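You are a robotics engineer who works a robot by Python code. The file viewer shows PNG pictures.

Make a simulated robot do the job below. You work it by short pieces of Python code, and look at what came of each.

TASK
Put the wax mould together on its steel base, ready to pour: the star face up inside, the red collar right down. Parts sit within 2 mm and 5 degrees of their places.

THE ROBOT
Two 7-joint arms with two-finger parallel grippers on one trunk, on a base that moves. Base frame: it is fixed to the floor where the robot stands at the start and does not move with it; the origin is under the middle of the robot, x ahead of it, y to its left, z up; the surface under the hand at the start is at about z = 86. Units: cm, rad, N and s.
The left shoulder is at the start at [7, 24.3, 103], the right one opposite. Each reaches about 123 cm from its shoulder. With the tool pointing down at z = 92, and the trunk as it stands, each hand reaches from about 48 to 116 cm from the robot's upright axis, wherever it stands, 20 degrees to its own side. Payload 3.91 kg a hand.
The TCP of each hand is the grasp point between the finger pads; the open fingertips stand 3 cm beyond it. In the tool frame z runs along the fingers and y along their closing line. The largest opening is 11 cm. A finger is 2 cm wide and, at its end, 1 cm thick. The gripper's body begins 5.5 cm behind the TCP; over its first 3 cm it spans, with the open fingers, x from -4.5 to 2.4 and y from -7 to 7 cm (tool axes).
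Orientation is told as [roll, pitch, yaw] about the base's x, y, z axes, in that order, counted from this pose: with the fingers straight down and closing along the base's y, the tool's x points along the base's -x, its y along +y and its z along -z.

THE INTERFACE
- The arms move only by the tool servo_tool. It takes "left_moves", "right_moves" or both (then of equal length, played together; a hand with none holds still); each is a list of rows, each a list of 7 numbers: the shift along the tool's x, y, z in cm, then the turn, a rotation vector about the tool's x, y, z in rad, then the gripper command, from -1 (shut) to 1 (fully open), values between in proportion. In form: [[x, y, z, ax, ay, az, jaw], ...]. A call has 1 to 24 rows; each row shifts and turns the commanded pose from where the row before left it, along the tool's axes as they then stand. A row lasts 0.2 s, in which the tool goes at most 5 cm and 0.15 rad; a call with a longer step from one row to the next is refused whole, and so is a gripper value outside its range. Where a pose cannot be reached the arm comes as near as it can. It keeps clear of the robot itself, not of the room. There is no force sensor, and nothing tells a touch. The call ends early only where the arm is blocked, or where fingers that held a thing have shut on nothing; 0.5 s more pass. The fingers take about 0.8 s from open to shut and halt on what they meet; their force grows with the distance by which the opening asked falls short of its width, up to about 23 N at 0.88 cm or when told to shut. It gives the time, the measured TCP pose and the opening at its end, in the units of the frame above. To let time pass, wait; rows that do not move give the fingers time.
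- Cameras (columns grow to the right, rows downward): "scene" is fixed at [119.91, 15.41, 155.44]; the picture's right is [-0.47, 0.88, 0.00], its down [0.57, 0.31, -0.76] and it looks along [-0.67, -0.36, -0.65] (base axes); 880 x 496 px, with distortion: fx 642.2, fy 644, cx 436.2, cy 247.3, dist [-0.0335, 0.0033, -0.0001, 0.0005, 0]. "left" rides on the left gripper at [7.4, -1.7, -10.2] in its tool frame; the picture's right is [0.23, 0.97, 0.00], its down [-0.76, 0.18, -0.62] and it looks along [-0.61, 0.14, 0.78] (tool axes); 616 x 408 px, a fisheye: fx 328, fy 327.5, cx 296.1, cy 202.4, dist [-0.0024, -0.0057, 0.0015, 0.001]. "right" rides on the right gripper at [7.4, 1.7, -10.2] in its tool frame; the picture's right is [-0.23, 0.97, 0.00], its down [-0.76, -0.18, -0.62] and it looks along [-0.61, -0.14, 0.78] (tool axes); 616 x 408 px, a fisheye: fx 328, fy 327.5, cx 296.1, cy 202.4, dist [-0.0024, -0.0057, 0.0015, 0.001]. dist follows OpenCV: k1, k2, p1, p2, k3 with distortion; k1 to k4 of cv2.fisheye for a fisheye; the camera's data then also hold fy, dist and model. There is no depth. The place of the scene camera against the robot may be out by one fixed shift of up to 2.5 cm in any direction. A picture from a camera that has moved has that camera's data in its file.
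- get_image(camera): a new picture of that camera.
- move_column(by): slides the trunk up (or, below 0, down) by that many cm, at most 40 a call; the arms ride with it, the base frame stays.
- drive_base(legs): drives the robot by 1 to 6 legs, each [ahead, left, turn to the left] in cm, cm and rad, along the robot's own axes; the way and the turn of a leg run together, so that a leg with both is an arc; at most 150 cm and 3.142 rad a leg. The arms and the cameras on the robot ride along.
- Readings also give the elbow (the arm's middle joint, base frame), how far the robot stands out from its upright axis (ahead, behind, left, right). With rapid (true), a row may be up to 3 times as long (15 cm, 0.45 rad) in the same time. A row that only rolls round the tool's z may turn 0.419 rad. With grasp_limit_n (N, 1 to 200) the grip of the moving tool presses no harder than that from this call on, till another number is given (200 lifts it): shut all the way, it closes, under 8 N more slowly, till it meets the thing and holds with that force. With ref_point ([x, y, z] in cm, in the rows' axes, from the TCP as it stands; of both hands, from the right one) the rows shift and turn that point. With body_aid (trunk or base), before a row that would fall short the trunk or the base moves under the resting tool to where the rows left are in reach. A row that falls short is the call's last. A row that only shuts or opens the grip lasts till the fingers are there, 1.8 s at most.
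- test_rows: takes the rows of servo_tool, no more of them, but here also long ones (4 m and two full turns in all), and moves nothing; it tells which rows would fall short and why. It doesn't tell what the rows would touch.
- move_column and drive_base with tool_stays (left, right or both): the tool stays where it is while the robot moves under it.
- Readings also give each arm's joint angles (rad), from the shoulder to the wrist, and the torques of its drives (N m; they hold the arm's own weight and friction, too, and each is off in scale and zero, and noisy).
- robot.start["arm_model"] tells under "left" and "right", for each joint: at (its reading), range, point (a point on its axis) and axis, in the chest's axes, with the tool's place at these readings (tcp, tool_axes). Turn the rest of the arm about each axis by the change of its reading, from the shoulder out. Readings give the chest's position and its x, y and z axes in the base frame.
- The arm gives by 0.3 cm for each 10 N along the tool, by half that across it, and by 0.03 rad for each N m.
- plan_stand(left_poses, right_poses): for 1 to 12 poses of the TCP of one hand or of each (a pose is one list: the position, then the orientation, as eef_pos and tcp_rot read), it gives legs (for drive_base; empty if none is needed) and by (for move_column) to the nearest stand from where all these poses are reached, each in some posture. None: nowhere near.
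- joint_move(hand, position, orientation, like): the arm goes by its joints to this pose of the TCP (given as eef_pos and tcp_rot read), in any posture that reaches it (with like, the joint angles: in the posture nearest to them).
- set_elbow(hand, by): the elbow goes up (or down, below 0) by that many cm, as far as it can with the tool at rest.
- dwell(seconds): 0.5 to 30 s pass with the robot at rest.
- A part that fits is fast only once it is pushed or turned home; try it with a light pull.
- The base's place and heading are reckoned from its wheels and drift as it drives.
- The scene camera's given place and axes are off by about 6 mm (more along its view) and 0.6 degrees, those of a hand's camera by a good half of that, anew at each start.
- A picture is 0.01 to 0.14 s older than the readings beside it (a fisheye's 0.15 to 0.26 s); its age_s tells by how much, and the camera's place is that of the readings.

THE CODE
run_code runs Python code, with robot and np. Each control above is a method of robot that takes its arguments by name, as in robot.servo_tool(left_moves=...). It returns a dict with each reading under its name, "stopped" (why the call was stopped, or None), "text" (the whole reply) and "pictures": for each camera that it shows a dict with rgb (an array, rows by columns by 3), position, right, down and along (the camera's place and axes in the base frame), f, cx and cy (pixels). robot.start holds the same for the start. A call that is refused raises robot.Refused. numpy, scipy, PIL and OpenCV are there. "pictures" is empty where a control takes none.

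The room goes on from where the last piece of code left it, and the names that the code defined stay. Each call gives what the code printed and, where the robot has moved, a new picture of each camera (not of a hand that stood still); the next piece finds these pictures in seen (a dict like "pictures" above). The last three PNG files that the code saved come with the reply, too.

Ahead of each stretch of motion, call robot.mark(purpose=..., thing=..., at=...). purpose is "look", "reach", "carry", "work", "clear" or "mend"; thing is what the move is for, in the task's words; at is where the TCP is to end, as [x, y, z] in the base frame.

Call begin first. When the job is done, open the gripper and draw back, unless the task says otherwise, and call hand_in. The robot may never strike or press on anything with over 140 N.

Request:
begin()

```text
The code runs in /workdir/runs/start0.
time_s: 0.0
left_eef_pos: [71.31, 19.99, 113.88]
left_tcp_rot: [0.002, 0.001, -0.002]
left_width: 11.0
left_joint angles: [1.737, 0.757, -1.19, 1.808, -1.325, 2.012, -2.012]
left_joint torques: [42.05, -4.61, 14.58, -0.96, -0.8, -0.54, -1.36]
left_elbow: [47.86, 59.02, 111.06]
right_eef_pos: [75.17, -51.29, 111.1]
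right_tcp_rot: [0.001, 0.0, 0.001]
right_width: 11.02
right_joint angles: [-0.476, 2.243, 0.518, 1.613, 2.152, -1.487, 0.349]
right_joint torques: [39.72, 22.03, 14.57, -8.38, 0.13, 0.07, 0.27]
right_elbow: [26.24, -65.27, 132.68]
trunk travel left (down, up): [-47.5, 46.5]
robot x, y, heading: [0.53, -0.09, 0.002]
stands out: [80.2, 27.0, 68.2, 75.2]
chest position: [0.9, -0.03, 102.92]
chest axes: [[1.0, 0.0, -0.0089], [0.0, 1.0, 0.0013], [0.0089, -0.0013, 1.0]]
at 0 s; pictures: scene, right, left
```

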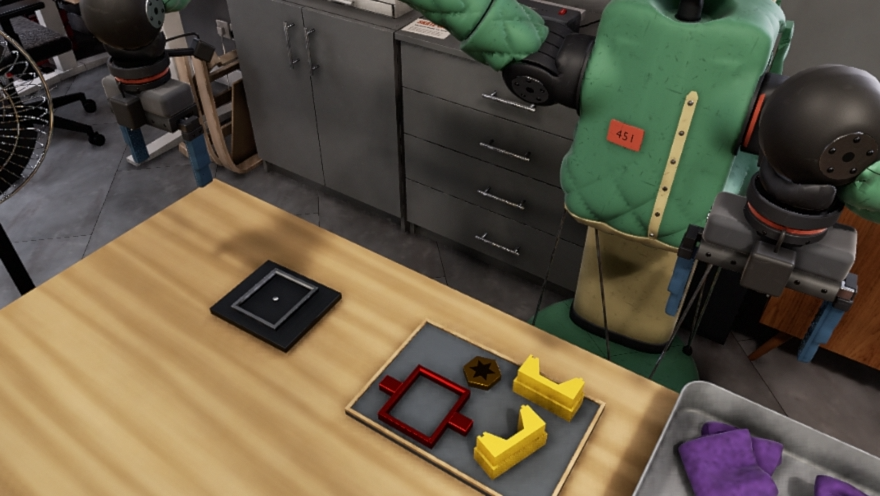

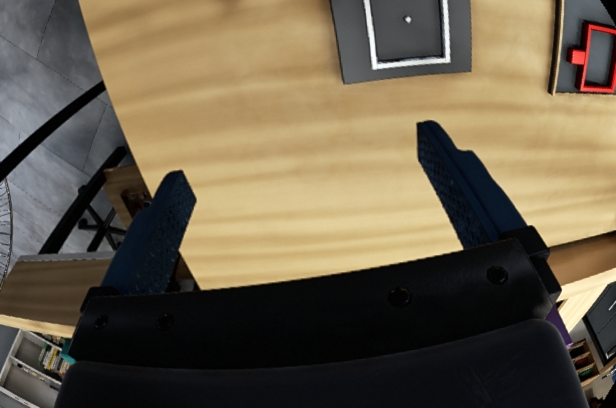

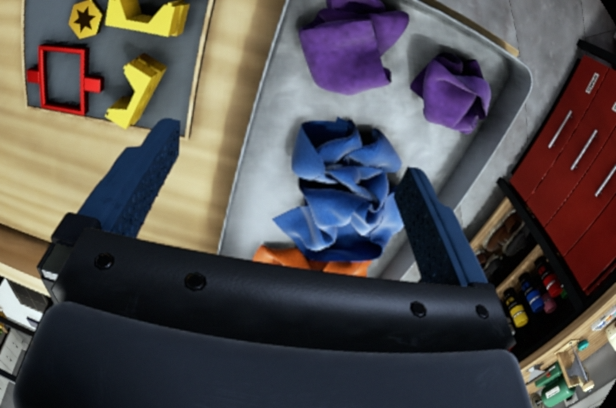

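```python
import cv2, json
from PIL import Image
st=robot.start
print(st.keys())
for k,p in st['pictures'].items():
    print(k,{a:(b if a!='rgb' else b.shape) for a,b in p.items()})
print(st['arm_model'])
def crop(p,x0,y0,x1,y1,s,name):
    im=p['rgb'] if isinstance(p,dict) else p
    c=cv2.resize(np.ascontiguousarray(im[y0:y1,x0:x1]),None,fx=s,fy=s,interpolation=cv2.INTER_CUBIC)
    Image.fromarray(c).save(name)
P0=st['pictures']
crop(P0['scene'],340,310,620,496,5,'a.png')
crop(P0['scene'],200,250,350,360,8,'b.png')
crop(P0['left'],10,0,220,145,6,'c.png')
```

```text
dict_keys(['stopped', 'text', 'time_s', 'left_eef_pos', 'left_tcp_rot', 'left_width', 'left_joint angles', 'left_joint torques', 'left_elbow', 'right_eef_pos', 'right_tcp_rot', 'right_width', 'right_joint angles', 'right_joint torques', 'right_elbow', 'trunk travel left (down, up)', 'robot x, y, heading', 'stands out', 'chest position', 'chest axes', 'pictures', 'arm_model'])
scene {'position': array([119.91,  15.41, 155.44]), 'right': array([-0.4718,  0.8817,  0.    ]), 'down': array([ 0.5735,  0.3068, -0.7596]), 'along': array([-0.6697, -0.3583, -0.6504]), 'f': 642.2, 'cx': 436.2, 'cy': 247.3, 'fy': 644.0, 'dist': array([-0.0335,  0.0033, -0.0001,  0.0005,  0.    ]), 'model': 'radial', 'age_s': 0.08, 'rgb': (496, 880, 3)}
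right {'position': array([ 67.7 , -49.71, 121.23]), 'right': array([2.272e-01, 9.739e-01, 2.000e-04]), 'down': array([ 0.7621, -0.178 ,  0.6226]), 'along': array([ 0.6063, -0.1412, -0.7826]), 'f': 328.0, 'cx': 296.1, 'cy': 202.4, 'fy': 327.5, 'dist': array([-0.0024, -0.0057,  0.0015,  0.001 ]), 'model': 'fisheye', 'age_s': 0.186, 'rgb': (408, 616, 3)}
left {'position': array([ 63.96,  17.95, 124.25]), 'right': array([-0.2267,  0.974 ,  0.002 ]), 'down': array([0.7633, 0.1764, 0.6214]), 'along': array([ 0.6049,  0.1425, -0.7834]), 'f': 328.0, 'cx': 296.1, 'cy': 202.4, 'fy': 327.5, 'dist': array([-0.0024, -0.0057,  0.0015,  0.001 ]), 'model': 'fisheye', 'age_s': 0.212, 'rgb': (408, 616, 3)}
{'left': {'at': [1.73625, 0.75835, -1.19014, 1.80903, -1.32401, 2.01184, -2.01271], 'range': [[-1.15192, 2.96706], [-0.40143, 2.56563], [-2.56563, 2.56563], [0.03491, 2.51327], [-2.86234, 2.86234], [-2.00713, 2.00713], [-3.00197, 3.00197]], 'point': [[6.08, 15.73, 0.11], [6.08, 24.39, 0.1], [17.68, 35.55, 2.12], [46.84, 59.09, 8.63], [55.98, 47.94, 16.44], [68.87, 20.21, 31.19], [68.97, 20.2, 25.69]], 'axis': [[0.0, -1.0, 0.0013], [-0.1734, 0.0013, 0.9848], [-0.715, -0.6879, -0.125], [0.4126, -0.2709, -0.8697], [-0.3797, 0.8167, -0.4345], [0.9037, 0.428, 0.0146], [-0.0169, 0.0015, 0.9999]], 'slides': [False, False, False, False, False, False, False], 'tcp': [69.19, 20.18, 12.19], 'tool_axes': [[-0.9999, -0.0003, -0.0169], [-0.0003, 1.0, -0.0015], [0.0169, -0.0015, -0.9999]]}, 'right': {'at': [-0.47682, 2.2424, 0.51889, 1.61234, 2.15217, -1.4865, 0.34872], 'range': [[-1.15192, 2.96706], [-0.40143, 2.56563], [-2.56563, 2.56563], [0.03491, 2.51327], [-2.86234, 2.86234], [-2.00713, 2.00713], [-3.00197, 3.00197]], 'point': [[6.08, -15.45, 0.15], [6.08, -24.11, 0.16], [10.63, -36.8, 9.19], [24.79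, -65.26, 30.08], [40.95, -62.68, 31.04], [72.78, -51.11, 28.7], [72.88, -51.12, 23.21]], 'axis': [[0.0, -1.0, 0.0013], [-0.8925, 0.0006, 0.4511], [0.2806, -0.7821, 0.5564], [-0.1359, 0.5414, 0.8297], [0.9377, 0.3406, -0.0687], [0.3419, -0.9397, 0.0073], [0.0171, -0.0015, -0.9999]], 'slides': [False, False, False, False, False, False, False], 'tcp': [73.11, -51.14, 9.71], 'tool_axes': [[-0.9999, -0.0002, -0.0171], [-0.0002, 1.0, -0.0015], [0.0171, -0.0015, -0.9999]]}}
at 0 s; pictures: a.png, b.png, c.png
```

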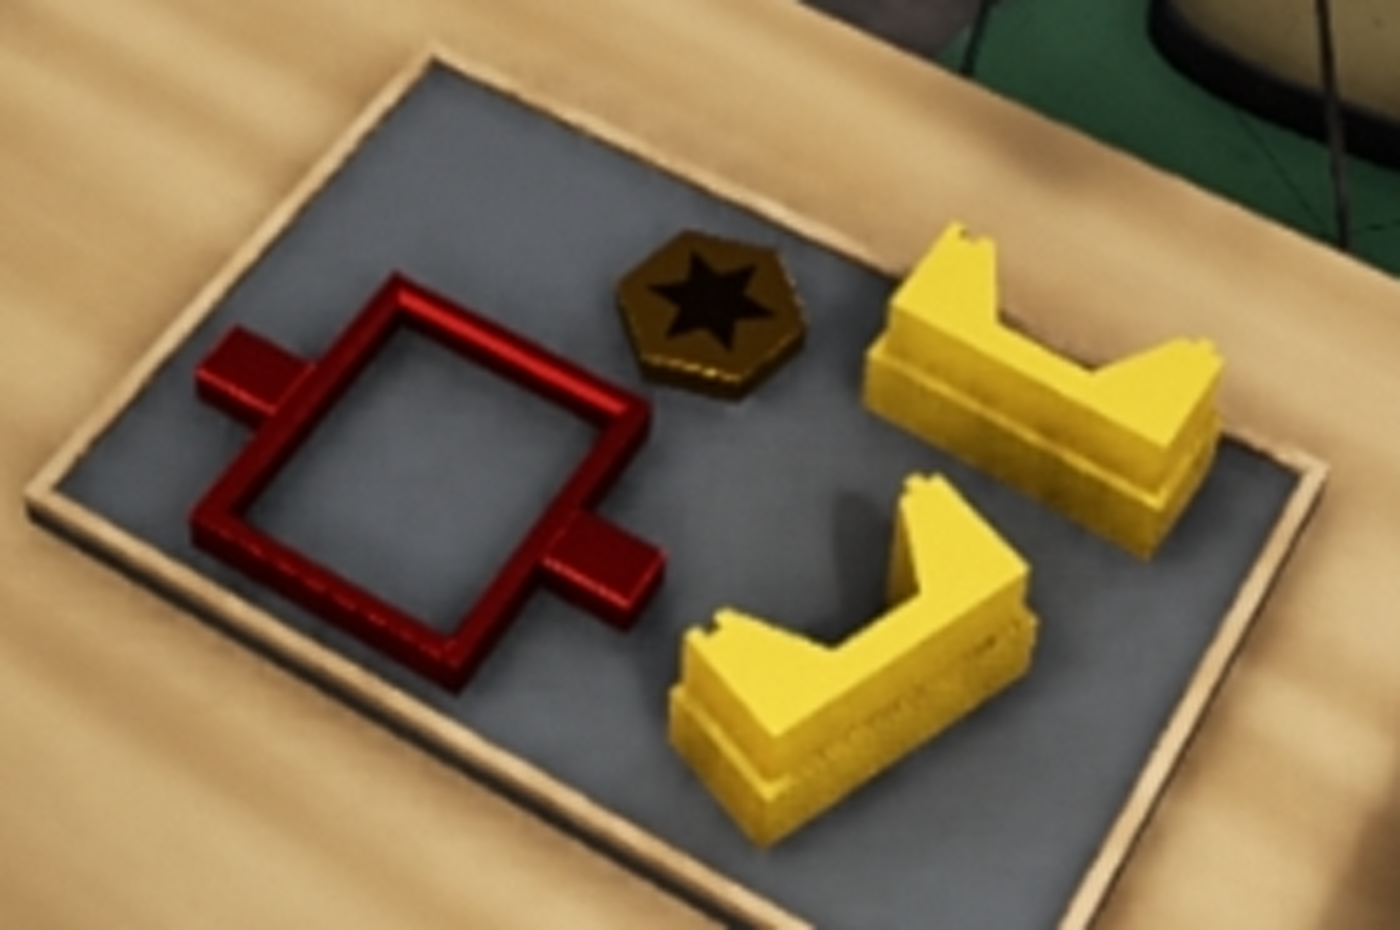

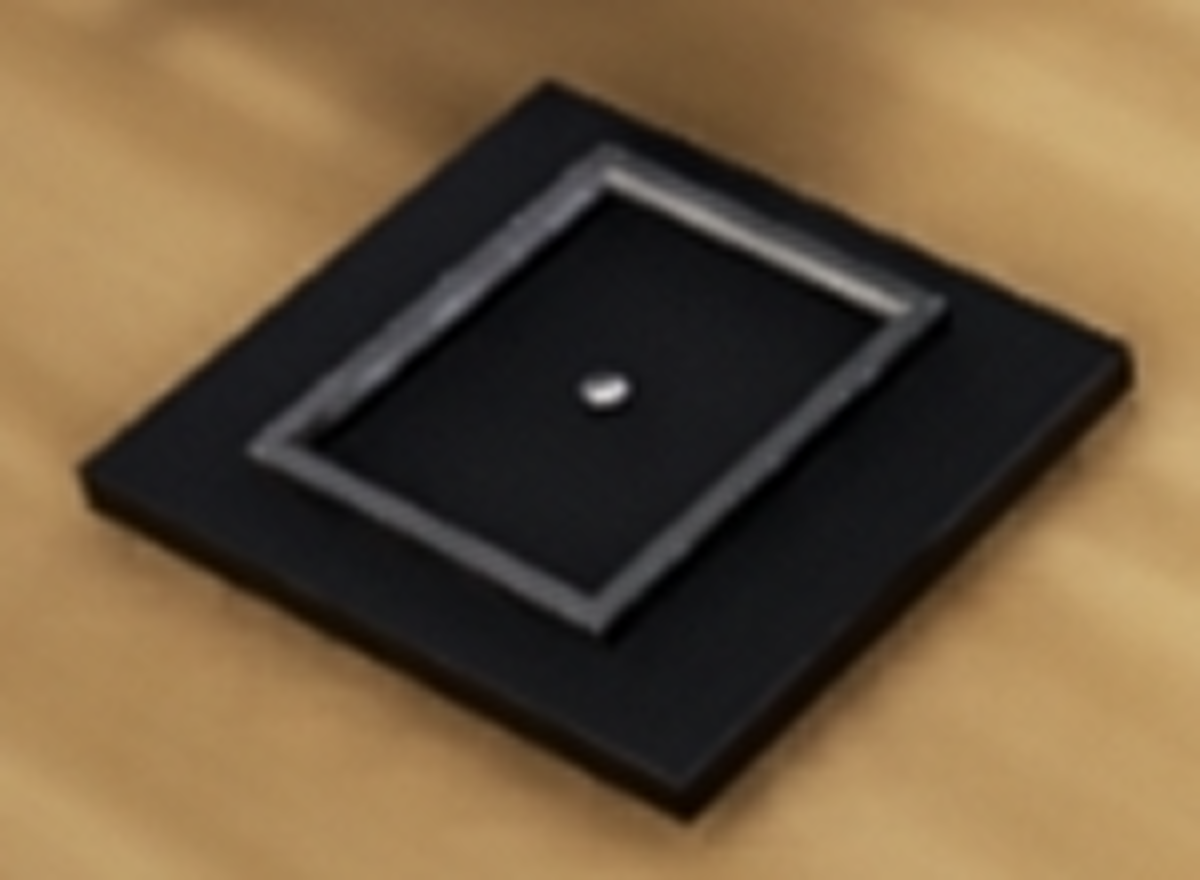

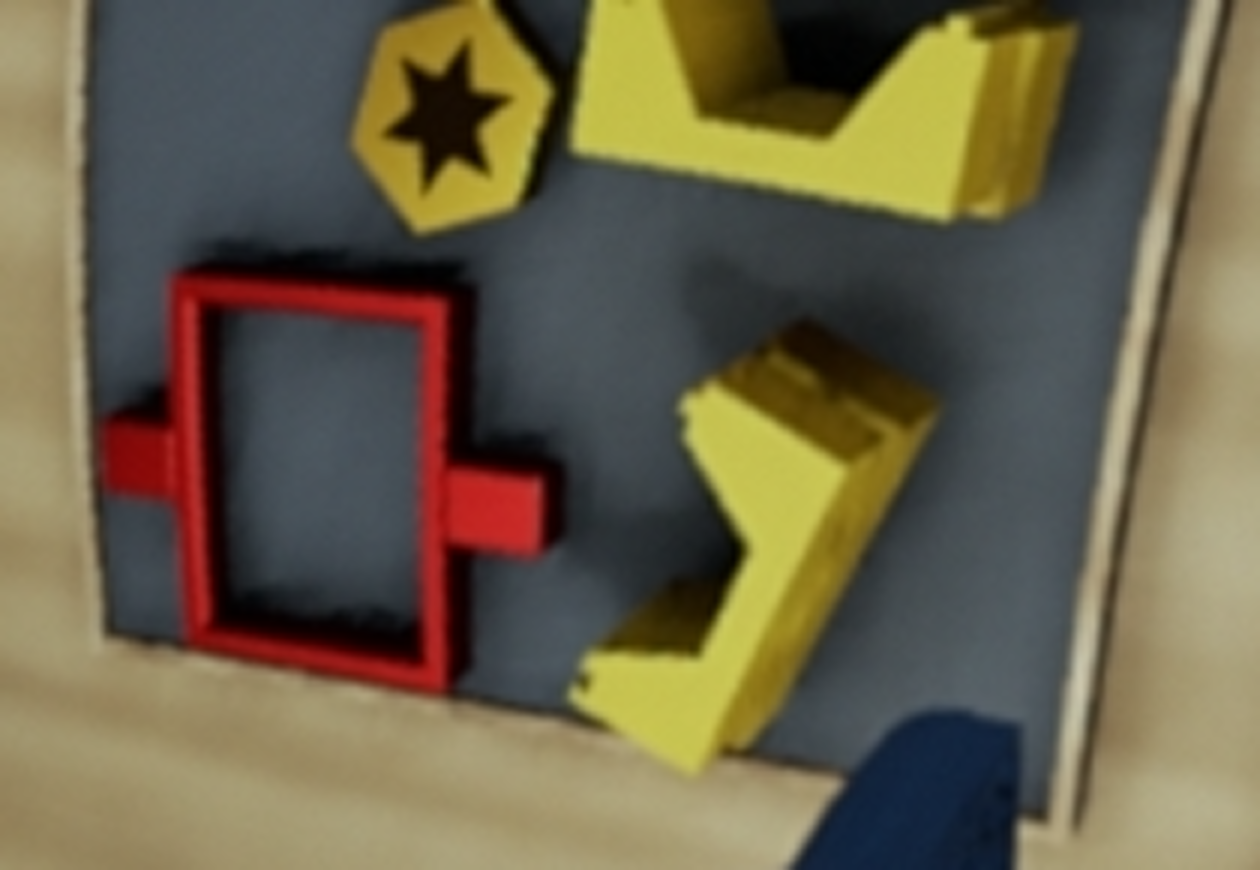

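```python
from scipy.spatial.transform import Rotation as Rot
from scipy.optimize import least_squares
np.set_printoptions(precision=3,suppress=True,linewidth=160)
def Kof(p): return np.array([[p['f'],0,p['cx']],[0,p['fy'],p['cy']],[0,0,1.]])
def Rof(p):
    M=np.array([p['right'],p['down'],p['along']]).T
    u,_,v=np.linalg.svd(M); return u@v
def ray(p,uv):
    uv=np.array(uv,float).reshape(-1,1,2)
    if p['model']=='fisheye': n=cv2.fisheye.undistortPoints(uv,Kof(p),np.array(p['dist'],float))
    else: n=cv2.undistortPoints(uv,Kof(p),np.array(p['dist'],float))
    n=n.reshape(-1,2); d=np.c_[n,np.ones(len(n))]@Rof(p).T
    return d/np.linalg.norm(d,axis=1)[:,None]
def proj(p,X):
    Xc=(np.array(X,float).reshape(-1,3)-p['position'])@Rof(p)
    k=p['dist']
    if p['model']=='fisheye':
        r=np.hypot(Xc[:,0],Xc[:,1])+1e-12; th=np.arctan2(r,Xc[:,2])
        td=th*(1+k[0]*th**2+k[1]*th**4+k[2]*th**6+k[3]*th**8)
        x=Xc[:,0]/r*td;y=Xc[:,1]/r*td
    else:
        a=Xc[:,0]/Xc[:,2];b=Xc[:,1]/Xc[:,2];r2=a*a+b*b;g=1+k[0]*r2+k[1]*r2**2+k[4]*r2**3
        x=a*g+2*k[2]*a*b+k[3]*(r2+2*a*a);y=b*g+k[2]*(r2+2*b*b)+2*k[3]*a*b
    return np.c_[x*p['f']+p['cx'],y*p['fy']+p['cy']]
def onz(p,uv,z):
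    d=ray(p,uv);t=(z-p['position'][2])/d[:,2];return p['position']+d*t[:,None]
def tri(obs):
    A=np.zeros((3,3));b=np.zeros(3)
    for p,uv in obs:
        d=ray(p,uv)[0];M=np.eye(3)-np.outer(d,d);A+=M;b+=M@p['position']
    X=np.linalg.solve(A,b)
    e=[np.linalg.norm(np.cross(X-p['position'],ray(p,uv)[0])) for p,uv in obs]
    return X,np.array(e)
def un(x0,y0,s): return lambda u,v:((u+.5)/s-.5+x0,(v+.5)/s-.5+y0)
A=un(340,310,5);B=un(200,250,8);C=un(10,0,6)
S0=P0['scene'];L0=P0['left'];R0=P0['right']
pairs={'star':(A(710,298),C(447,117)),
'collar_c1':(A(395,272),C(187,640)),'collar c2':(A(653,403),C(447,688)),'c3':(A(457,668),C(448,292)),'c4':(A(190,520),C(172,272)),
}
for k,(a,c) in pairs.items(): print(k,tri([(S0,a),(L0,c)]),onz(S0,a,87),onz(L0,c,87))
print(tri([(S0,B(605,388)),(R0,(408,19.5))]))
crop(P0['right'],320,0,616,110,5,'a.png')
```

```text
star (array([70.282, -4.78 , 89.572]), array([0.495, 0.495])) [[68.698 -5.077 87.   ]] [[70.624 -7.07  87.   ]]
collar_c1 (array([78.78 , -8.498, 96.096]), array([0.699, 0.699])) [[ 71.917 -12.973  87.   ]] [[ 83.593 -15.866  87.   ]]
collar c2 (array([79.129, -1.761, 96.177]), array([0.442, 0.442])) [[72.521 -4.924 87.   ]] [[84.106 -7.525 87.   ]]
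c3 (array([76.885, -9.561, 80.083]), array([1.819, 1.819])) [[81.83  -5.684 87.   ]] [[74.515 -6.973 87.   ]]
c4 (array([ 76.351, -18.23 ,  80.856]), array([2.051, 2.051])) [[ 81.285 -13.644  87.   ]] [[ 74.137 -15.25   87.   ]]
(array([ 72.403, -38.535,  87.349]), array([1.18, 1.18]))
at 0 s; pictures: a.png
```

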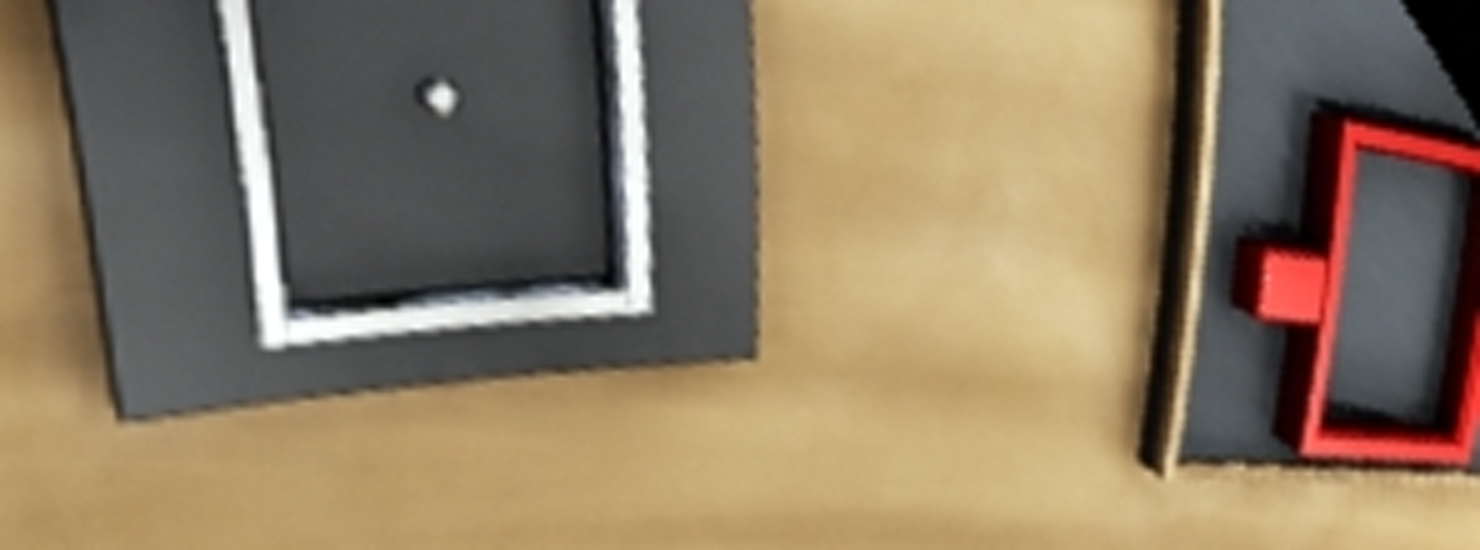

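```python
D=un(320,0,5)
obs={'star':[('S',A(710,298)),('L',C(447,117))],
'c1':[('S',A(395,272)),('L',C(172,272)),('R',D(1345,120))],
'c2':[('S',A(653,403)),('L',C(448,292))],
'c3':[('S',A(457,668)),('L',C(447,690)),('R',D(1470,465))],
'c4':[('S',A(190,520)),('L',C(187,645)),('R',D(1305,455))],
'tray4':[('S',A(25,493)),('L',C(88,650)),('R',D(1162,478))],
'pin':[('S',B(605,388)),('R',D(440,97))],
'b_far_r':[('S',B(77,467)),('R',D(120,420))],
'b_far_l':[('S',B(683,790)),('R',D(757,356))],
'r_far_r':[('S',B(246,452)),('R',D(262,350))],
'r_far_l':[('S',B(598,635)),('R',D(652,311))],
'A1':[('S',A(890,298)),('L',C(572,152))],
'A2':[('S',A(1163,447)),('L',C(950,222))],
'B1':[('S',A(1030,568)),('L',C(847,465))],
'B2':[('S',A(775,737)),('L',C(698,775))],
}
def adj(p,d):
    q=dict(p);q['position']=p['position']+d[:3];M=Rot.from_rotvec(d[3:6]).as_matrix()@Rof(p)
    q['right'],q['down'],q['along']=M.T;return q
names=list(obs)
def res(v):
    cams={'S':adj(S0,v[:6]),'L':adj(L0,v[6:12]),'R':adj(R0,v[12:18])}
    r=[v[:3]/1.5,v[3:6]/.007,v[6:9]/.25,v[9:12]/.004,v[12:15]/.25,v[15:18]/.004]
    X=v[18:].reshape(-1,3)
    for i,n in enumerate(names):
        for c,uv in obs[n]: r.append((proj(cams[c],X[i])[0]-uv)/.6)
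    ix=names.index
    for a,b in [('c1','c2'),('c1','c3'),('c1','c4'),('A1','A2'),('A1','B1'),('A1','B2'),('b_far_r','b_far_l'),('r_far_r','r_far_l')]:
        r.append([(X[ix(a),2]-X[ix(b),2])/.03])
    return np.concatenate(r)
v0=np.r_[np.zeros(18),np.concatenate([onz(S0,obs[n][0][1],88)[0] for n in names])]
s=least_squares(res,v0);print(s.cost,s.x[:18].reshape(3,6))
for n,X in zip(names,s.x[18:].reshape(-1,3)):print(n,X)
Sa=adj(S0,s.x[:6]);La=adj(L0,s.x[6:12]);Ra=adj(R0,s.x[12:18])
R_DOWN=np.diag([-1.,1,-1])
def Rtool(rpy): return Rot.from_euler('xyz',rpy).as_matrix()@R_DOWN
for h in ['left','right']:
    T=Rtool(st[h+'_tcp_rot']);p=np.array(st[h+'_eef_pos'])
    tips=np.array([[x,y,3] for y in(-5.5,5.5) for x in(-1,1)])
    print(h,proj(Sa,p+tips@T.T),proj(P0[h],p+tips@T.T))
crop(S0,100,90,240,200,8,'a.png');crop(S0,650,220,870,380,6,'b.png')
```

```text
8.845797249289328 [[ 0.957 -0.706  1.184 -0.    -0.003  0.014]
 [-0.007 -0.029  0.179  0.    -0.    -0.002]
 [-0.02   0.049 -0.212 -0.003  0.002 -0.002]]
star [70.367 -6.391 88.29 ]
c1 [ 73.714 -14.214  88.402]
c2 [74.162 -6.196 88.397]
c3 [83.497 -6.787 88.409]
c4 [ 83.012 -14.758  88.406]
tray4 [ 83.87  -19.37   87.427]
pin [ 73.047 -39.63   87.938]
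b_far_r [ 79.121 -47.304  87.434]
b_far_l [ 79.707 -32.417  87.431]
r_far_r [ 77.824 -44.163  88.263]
r_far_l [ 78.125 -35.443  88.263]
A1 [70.445 -1.448 91.307]
A2 [71.355  6.256 91.307]
B1 [76.131  4.639 91.305]
B2 [83.11   1.303 91.301]
left [[677.023 318.034]
 [681.781 305.006]
 [797.602 360.446]
 [799.989 345.671]] [[186.263 149.2  ]
 [188.776 111.634]
 [399.654 191.118]
 [415.157 159.627]]
right [[139.117 165.218]
 [150.34  158.185]
 [197.468 187.433]
 [208.39  179.711]] [[199.755 193.509]
 [184.308 161.599]
 [416.113 151.926]
 [414.419 114.277]]
at 0 s; pictures: a.png, b.png
```

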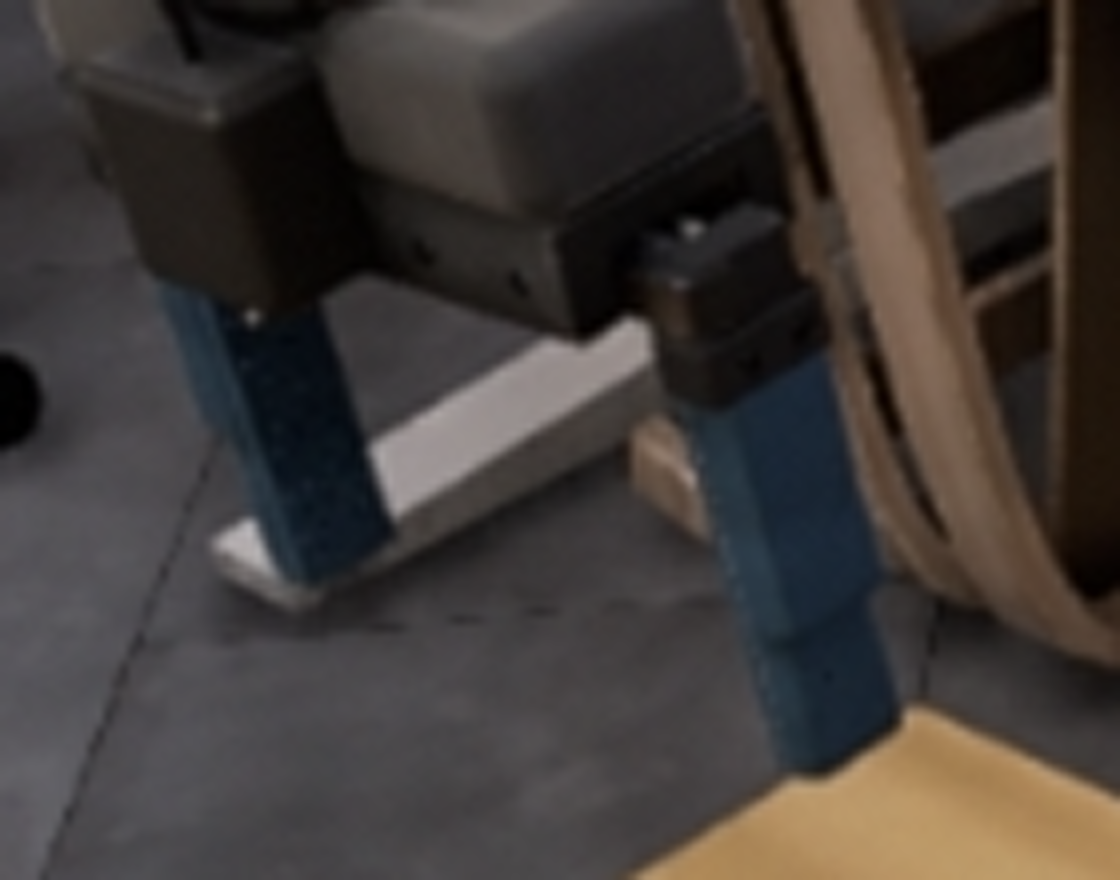

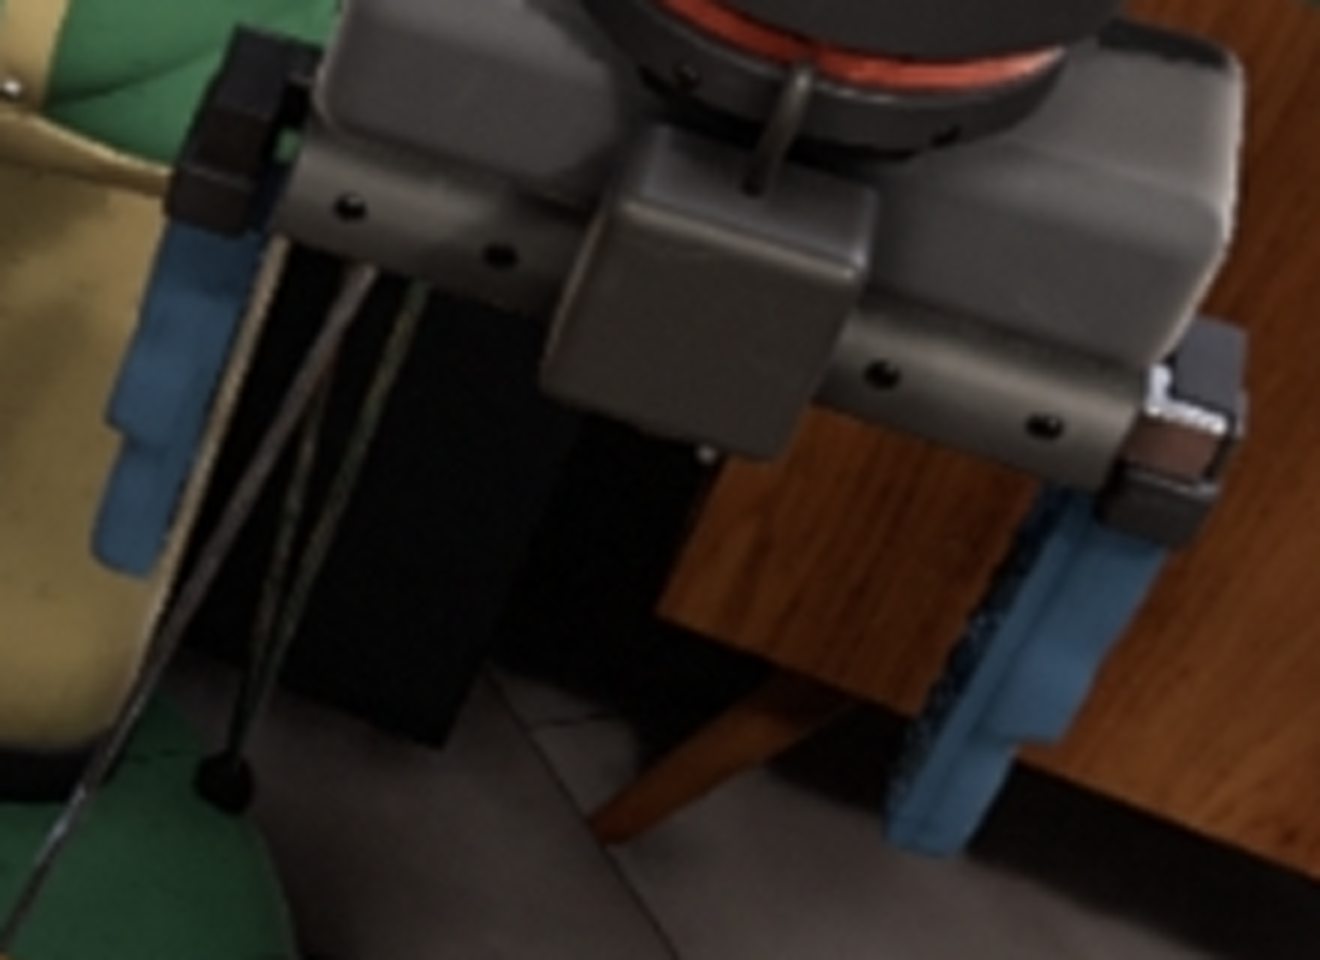

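```python
hv=onz(Sa,[A(*u) for u in [(617,287),(685,230),(773,247),(806,322),(742,378),(645,358)]],88.1)
c=hv.mean(0);print(c,np.linalg.norm(hv-c,axis=1),np.degrees(np.arctan2(*(hv-c).T[1::-1])))
print('rim',onz(Sa,[B(*u) for u in [(246,452),(598,635),(948,298),(603,143)]],88.26))
print('plate',onz(Sa,[B(*u) for u in [(77,467),(683,790),(1130,347),(548,78)]],87.43))
print('A',onz(Sa,[A(*u) for u in [(890,298),(1163,447),(1223,360),(1180,339),(1093,375),(998,320),(993,238),(953,222)]],91.3))
print('B',onz(Sa,[A(*u) for u in [(1030,568),(775,737),(683,635),(725,608),(833,653),(920,593),(900,495),(940,475)]],91.3))
def ztri(p,uv,xy):
    d=ray(p,uv)[0];t=np.dot(np.array(xy)-p['position'][:2],d[:2])/np.dot(d[:2],d[:2]);return p['position']+t*d
print(ztri(Sa,B(688,824),[79.707,-32.417]),ztri(Sa,A(457,693),[83.497,-6.787]),ztri(Sa,A(771,780),[83.11,1.303]),ztri(Sa,A(765,848),[83.5,1.44]))
print(robot.plan_stand(right_poses=[[70.4,-6.4,90,0,0,-1.0],[73,-39.6,91,0,0,-1.6],[79,1.5,92,0,0,-2.02],[69.5,2.5,92,0,0,-.12],[78.6,-10.5,90,0,0,-1.63]]))
crop(R0,140,100,480,240,4,'a.png')
```

```text
[70.33  -6.384 88.1  ] [2.568 2.57  2.608 2.572 2.565 2.594] [ -73.174 -137.847  165.817  104.367   44.153  -16.442]
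rim [[ 77.784 -44.126  88.26 ]
 [ 78.14  -35.455  88.26 ]
 [ 68.178 -35.169  88.26 ]
 [ 67.955 -43.795  88.26 ]]
plate [[ 79.101 -47.356  87.43 ]
 [ 79.732 -32.403  87.43 ]
 [ 66.932 -31.914  87.43 ]
 [ 66.332 -46.752  87.43 ]]
A [[70.349 -1.459 91.3  ]
 [71.356  6.259 91.3  ]
 [68.125  6.676 91.3  ]
 [68.02   5.502 91.3  ]
 [70.133  3.97  91.3  ]
 [69.674  1.231 91.3  ]
 [67.249  0.108 91.3  ]
 [67.254 -1.014 91.3  ]]
B [[76.162  4.681 91.3  ]
 [83.13   1.274 91.3  ]
 [81.756 -1.73  91.3  ]
 [80.63  -1.188 91.3  ]
 [80.51   1.53  91.3  ]
 [78.051  2.663 91.3  ]
 [75.747  1.154 91.3  ]
 [74.746  1.777 91.3  ]]
[ 79.753 -32.458  86.507] [83.512 -6.814 87.379] [83.116  1.285 89.461] [83.495  1.454 87.172]
{'stopped': None, 'text': 'legs: []\nby: 0.0', 'legs': [], 'by': 0.0, 'pictures': {}}
at 0 s; pictures: scene, a.png
```

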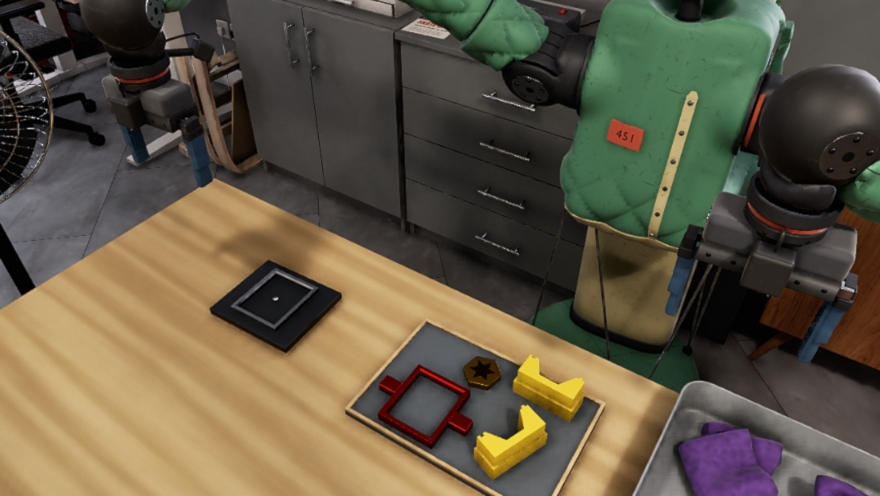

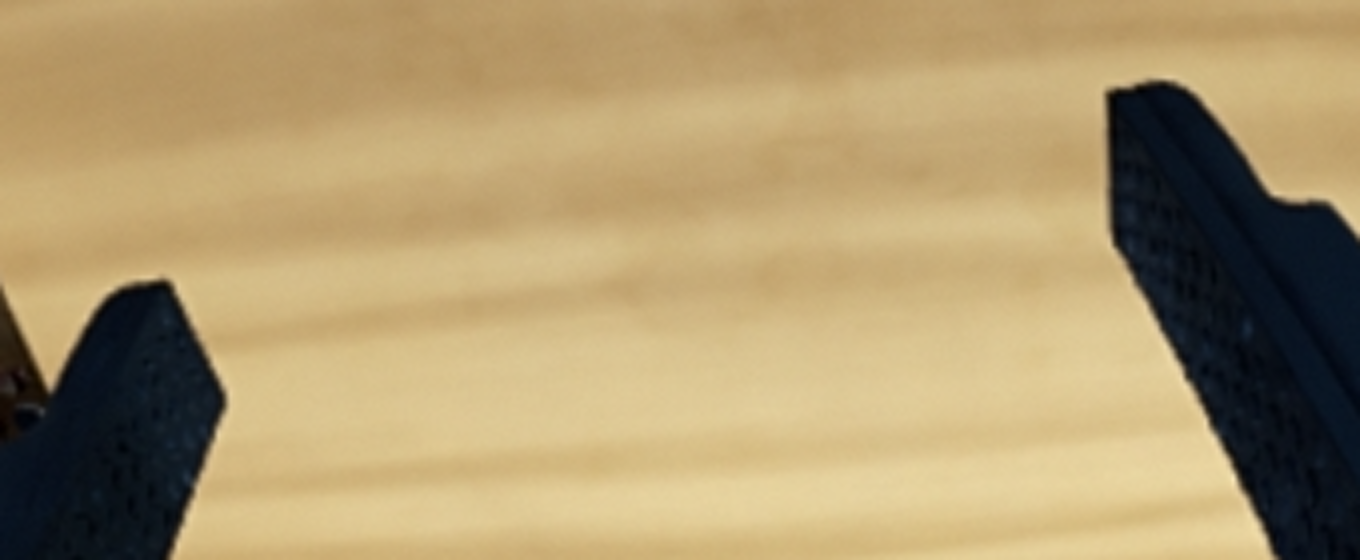

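```python
from scipy.interpolate import PchipInterpolator
cur=dict(st); LOG=[]; VIEWS={}
def pose(r=None):
    r=r or cur; return np.array(r['right_eef_pos'],float),Rtool(r['right_tcp_rot'])
def jaw(w): return float(np.clip(2*w/11-1,-1,1))
CMD={'p':pose()[0],'rpy':np.array(cur['right_tcp_rot'],float),'w':11.}
def mkrows(wps,v=3.5,wv=0.13,nmin=2,start=None):
    # wps: list of (x,y,z,yaw_deg,width); smooth path from the last commanded pose
    s0=start or CMD
    K=[np.r_[s0['p'],s0['rpy'],s0['w']]]+[np.r_[w[:3],(w[5] if len(w)>5 else 0),(w[6] if len(w)>5 else 0),np.radians(w[3]),w[4]] for w in wps]
    K=np.array(K)
    seg=np.maximum(np.maximum(np.linalg.norm(np.diff(K[:,:3],axis=0),axis=1)/v,np.abs(np.diff(K[:,5]))/wv),.3)
    t=np.r_[0,np.cumsum(seg)];f=PchipInterpolator(t,K)
    n=max(nmin,int(np.ceil(t[-1]*1.25)))
    while True:
        u=np.linspace(0,1,n+1);sp=np.minimum(1,np.minimum(u[:-1]+.5/n,1-u[:-1]-.5/n)/.2);uu=np.r_[0,np.cumsum(sp)]/sp.sum()
        Q=f(uu*t[-1]);rows=[]
        for a,b in zip(Q[:-1],Q[1:]):
            Ta,Tb=Rtool(a[3:6]),Rtool(b[3:6])
            rows.append([*map(float,Ta.T@(b[:3]-a[:3])),*map(float,Rot.from_matrix(Ta.T@Tb).as_rotvec()),jaw(b[6])])
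        r=np.array(rows)
        if np.linalg.norm(r[:,:3],axis=1).max()<4.9 and np.linalg.norm(r[:,3:6],axis=1).max()<.148: break
        n+=1
    return rows,K[-1]
def show(r): print('t',r['time_s'],'pos',r['right_eef_pos'],'rot',np.degrees(r['right_tcp_rot']),'w',r['right_width'],'stop',r['stopped'],'\n  q',r['right_joint angles'],'tau',r['right_joint torques'],'chest',r.get('chest position'))
def go(wps,**k):
    global cur
    ex={a:k.pop(a) for a in list(k) if a in('grasp_limit_n',)}
    rows,e=mkrows(wps,**k)
    for i in range(0,len(rows),24):
        r=robot.servo_tool(right_moves=rows[i:i+24],**ex);cur=r;LOG.append(r)
        if r['stopped']: print(r['text']);break
    CMD.update(p=e[:3],rpy=e[3:6],w=e[6]);print(len(rows),'rows; aim',e[:3]);show(r);return r
def test(wps,**k):
    rows,e=mkrows(wps,**k);print(len(rows),robot.test_rows(right_moves=rows[:24])['text'])
def snap(name,n=4,cams=('right','scene')):
    out={}
    for c in cams:
        ps=[robot.get_image(camera=c)['pictures'][c] for i in range(n)]
        p=dict(ps[-1]);p['avg']=np.mean([q['rgb'].astype(np.float32) for q in ps],0);p['rgb']=np.clip(p['avg']+.5,0,255).astype(np.uint8)
        p['sd']=float(np.std(ps[0]['rgb'].astype(float)-ps[-1]['rgb']))
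        p['tcp'],p['T']=pose();p['w']=cur['right_width'];p['cam']=c;VIEWS[name+'_'+c[0]]=p;out[c]=p
    return out
v=snap('v0',cams=('right','scene','left'));print([ (k,p['sd'],p['position']) for k,p in v.items()])
test([(74,-38.5,102,-5,9),(70.35,-6.4,97,-16,5.6)])
robot.mark(purpose='reach',thing='star plate',at=[70.35,-6.4,90.0])
go([(74,-38.5,102,-5,9)]);v=snap('v1');print([ (k,p['sd'],p['position']) for k,p in v.items()])
crop(v['right'],150,0,450,220,4,'a.png')
```

```text
[('right', 1.3828915306923726, array([ 67.7 , -49.71, 121.23])), ('scene', 1.0817285876686635, array([119.91,  15.41, 155.44])), ('left', 10.357652409512555, array([ 63.96,  17.95, 124.25]))]
18 every row is in reach
6 rows; aim [ 74.  -38.5 102. ]
t 2.6 pos [73.7, -38.57, 102.26] rot [-0.115  0.115 -4.927] w 8.9 stop None 
  q [-0.559, 2.335, 0.531, 1.817, 2.155, -1.278, 0.656] tau [41.57, 18.15, 13.48, -8.78, 0.26, 0.17, 0.17] chest [0.96, -0.02, 102.88]
[('right', 5.201522593742371, array([ 66.53, -36.2 , 112.39])), ('scene', 1.0808373443728179, array([119.91,  15.41, 155.44]))]
at 3 s; pictures: scene, right, a.png
```

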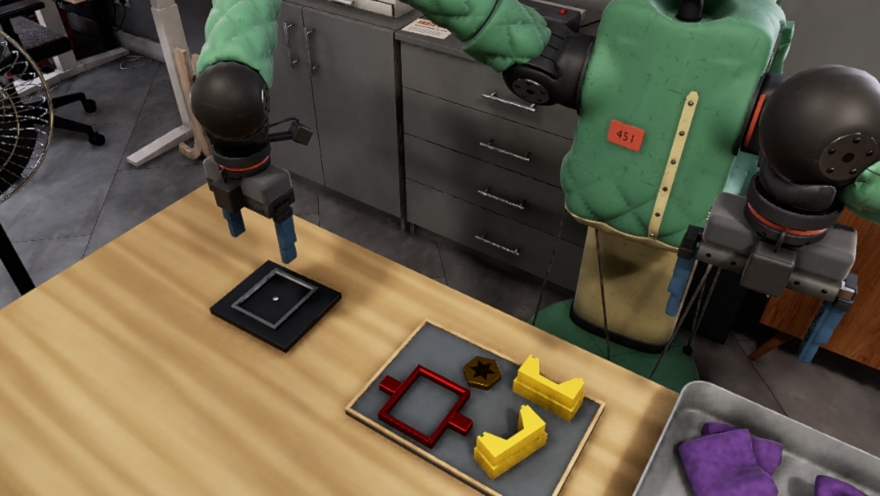

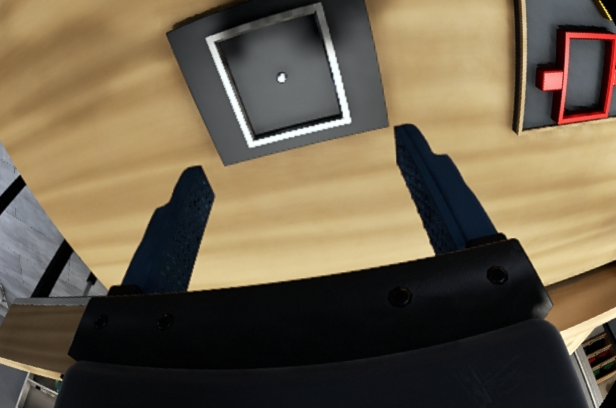

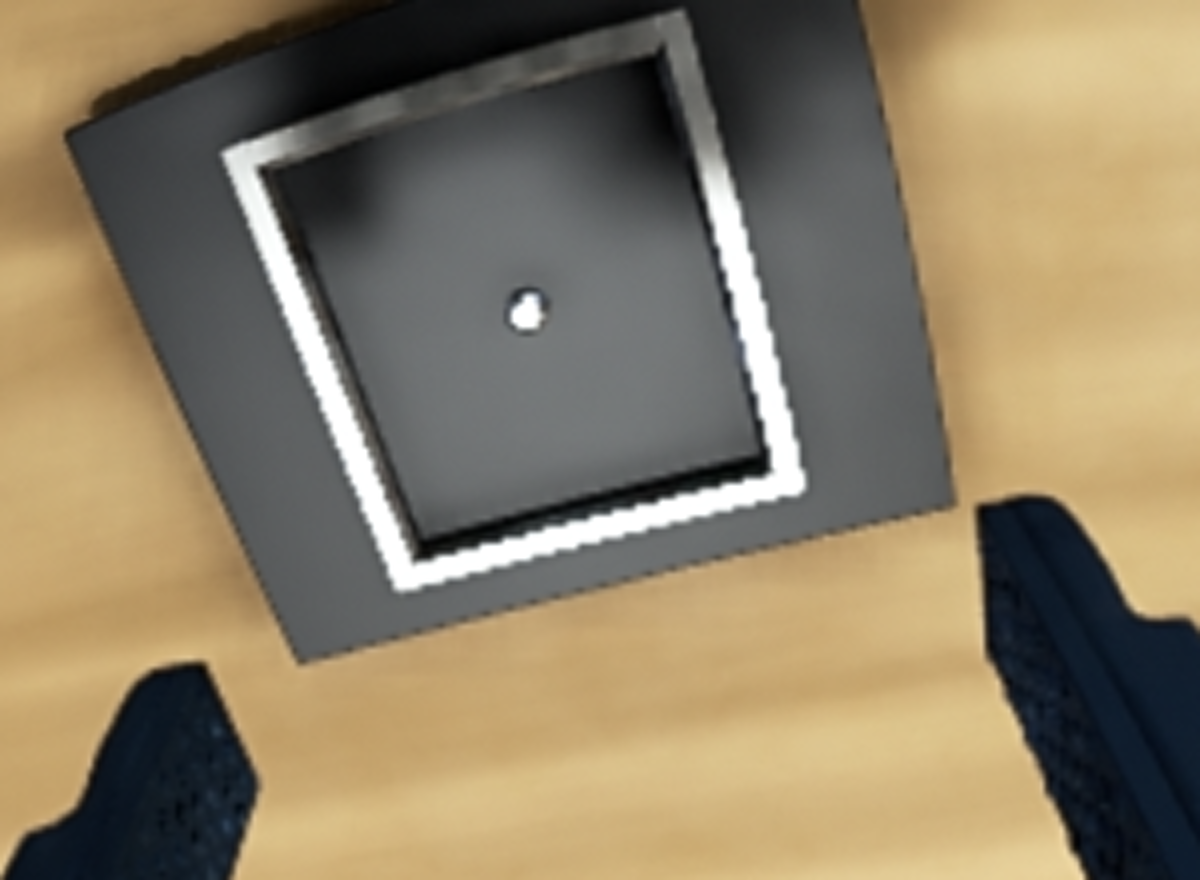

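```python
r=robot.get_image(camera='right');print(r.keys(),r['text'],r['pictures']['right']['position'],r['pictures']['right']['age_s'])
old=VIEWS['v1_r']['avg'].copy()
v=snap('v1');print([ (k,p['sd'],p['position']) for k,p in v.items()],np.std(old-v['right']['avg']))
def rebase(): CMD['p']=pose()[0]
rebase()
go([(70.35,-6.4,96.5,-16,5.6)])
```

```text
dict_keys(['stopped', 'text', 'taken', 'pictures']) taken [ 66.53 -36.2  112.39] 0.164
[('right', 3.5974925357818903, array([ 66.53, -36.2 , 112.39])), ('scene', 1.082027640350887, array([119.91,  15.41, 155.44]))] 0.5945386
12 rows; aim [70.35 -6.4  96.5 ]
t 6.3 pos [70.71, -6.55, 96.46] rot [  0.115   0.172 -16.1  ] w 5.62 stop None 
  q [-1.075, 2.55, 1.215, 1.909, 1.93, -1.381, 1.492] tau [54.81, 5.41, 15.39, -5.76, -0.06, 0.33, 0.14] chest [1.02, 0.1, 102.92]
at 6 s; pictures: scene, right
```

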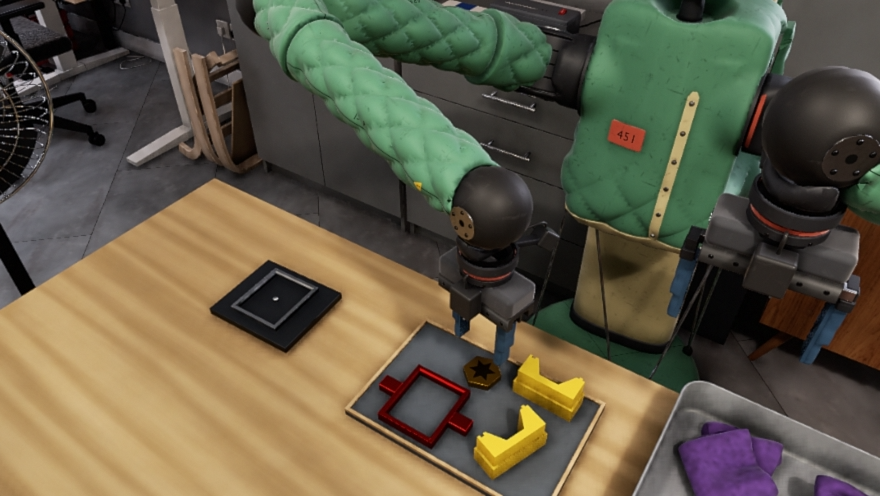

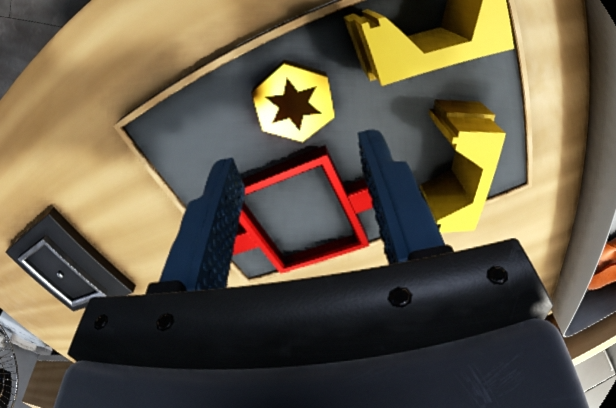

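```python
v=snap('v2',n=8);print(cur['text'])
def cropg(p,x0,y0,x1,y1,s,name,g=1.):
    im=(255*(p['avg']/255)**g)
    c=cv2.resize(np.ascontiguousarray(im[y0:y1,x0:x1]),None,fx=s,fy=s,interpolation=cv2.INTER_CUBIC)
    Image.fromarray(np.clip(c,0,255).astype(np.uint8)).save(name)
cropg(v['right'],330,0,530,120,7,'a.png',.6)
cropg(v['right'],400,85,530,245,7,'b.png',.6)
cropg(v['right'],200,50,400,290,5,'c.png',.7)
```

```text
time_s: 6.3
left_eef_pos: [71.32, 20.06, 113.83]
left_tcp_rot: [0.001, 0.001, -0.002]
left_width: 11.0
left_joint angles: [1.737, 0.757, -1.19, 1.812, -1.323, 2.012, -2.011]
left_joint torques: [42.17, -4.43, 13.49, -1.98, -0.85, -0.07, -1.5]
left_elbow: [47.57, 59.03, 111.4]
right_eef_pos: [70.71, -6.55, 96.46]
right_tcp_rot: [0.002, 0.003, -0.281]
right_width: 5.62
right_joint angles: [-1.075, 2.55, 1.215, 1.909, 1.93, -1.381, 1.492]
right_joint torques: [54.81, 5.41, 15.39, -5.76, -0.06, 0.33, 0.14]
right_elbow: [48.86, -51.46, 124.27]
right joints allow a turn about the tool's z of: [1.396, -4.363]
trunk travel left (down, up): [-47.5, 46.5]
robot x, y, heading: [0.53, -0.09, 0.002]
stands out: [77.5, 27.0, 68.4, 60.3]
chest position: [1.02, 0.1, 102.92]
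chest axes: [[0.9999, 0.0, -0.01], [0.0, 1.0, -0.0008], [0.01, 0.0008, 0.9999]]
at 6 s; pictures: a.png, b.png, c.png
```

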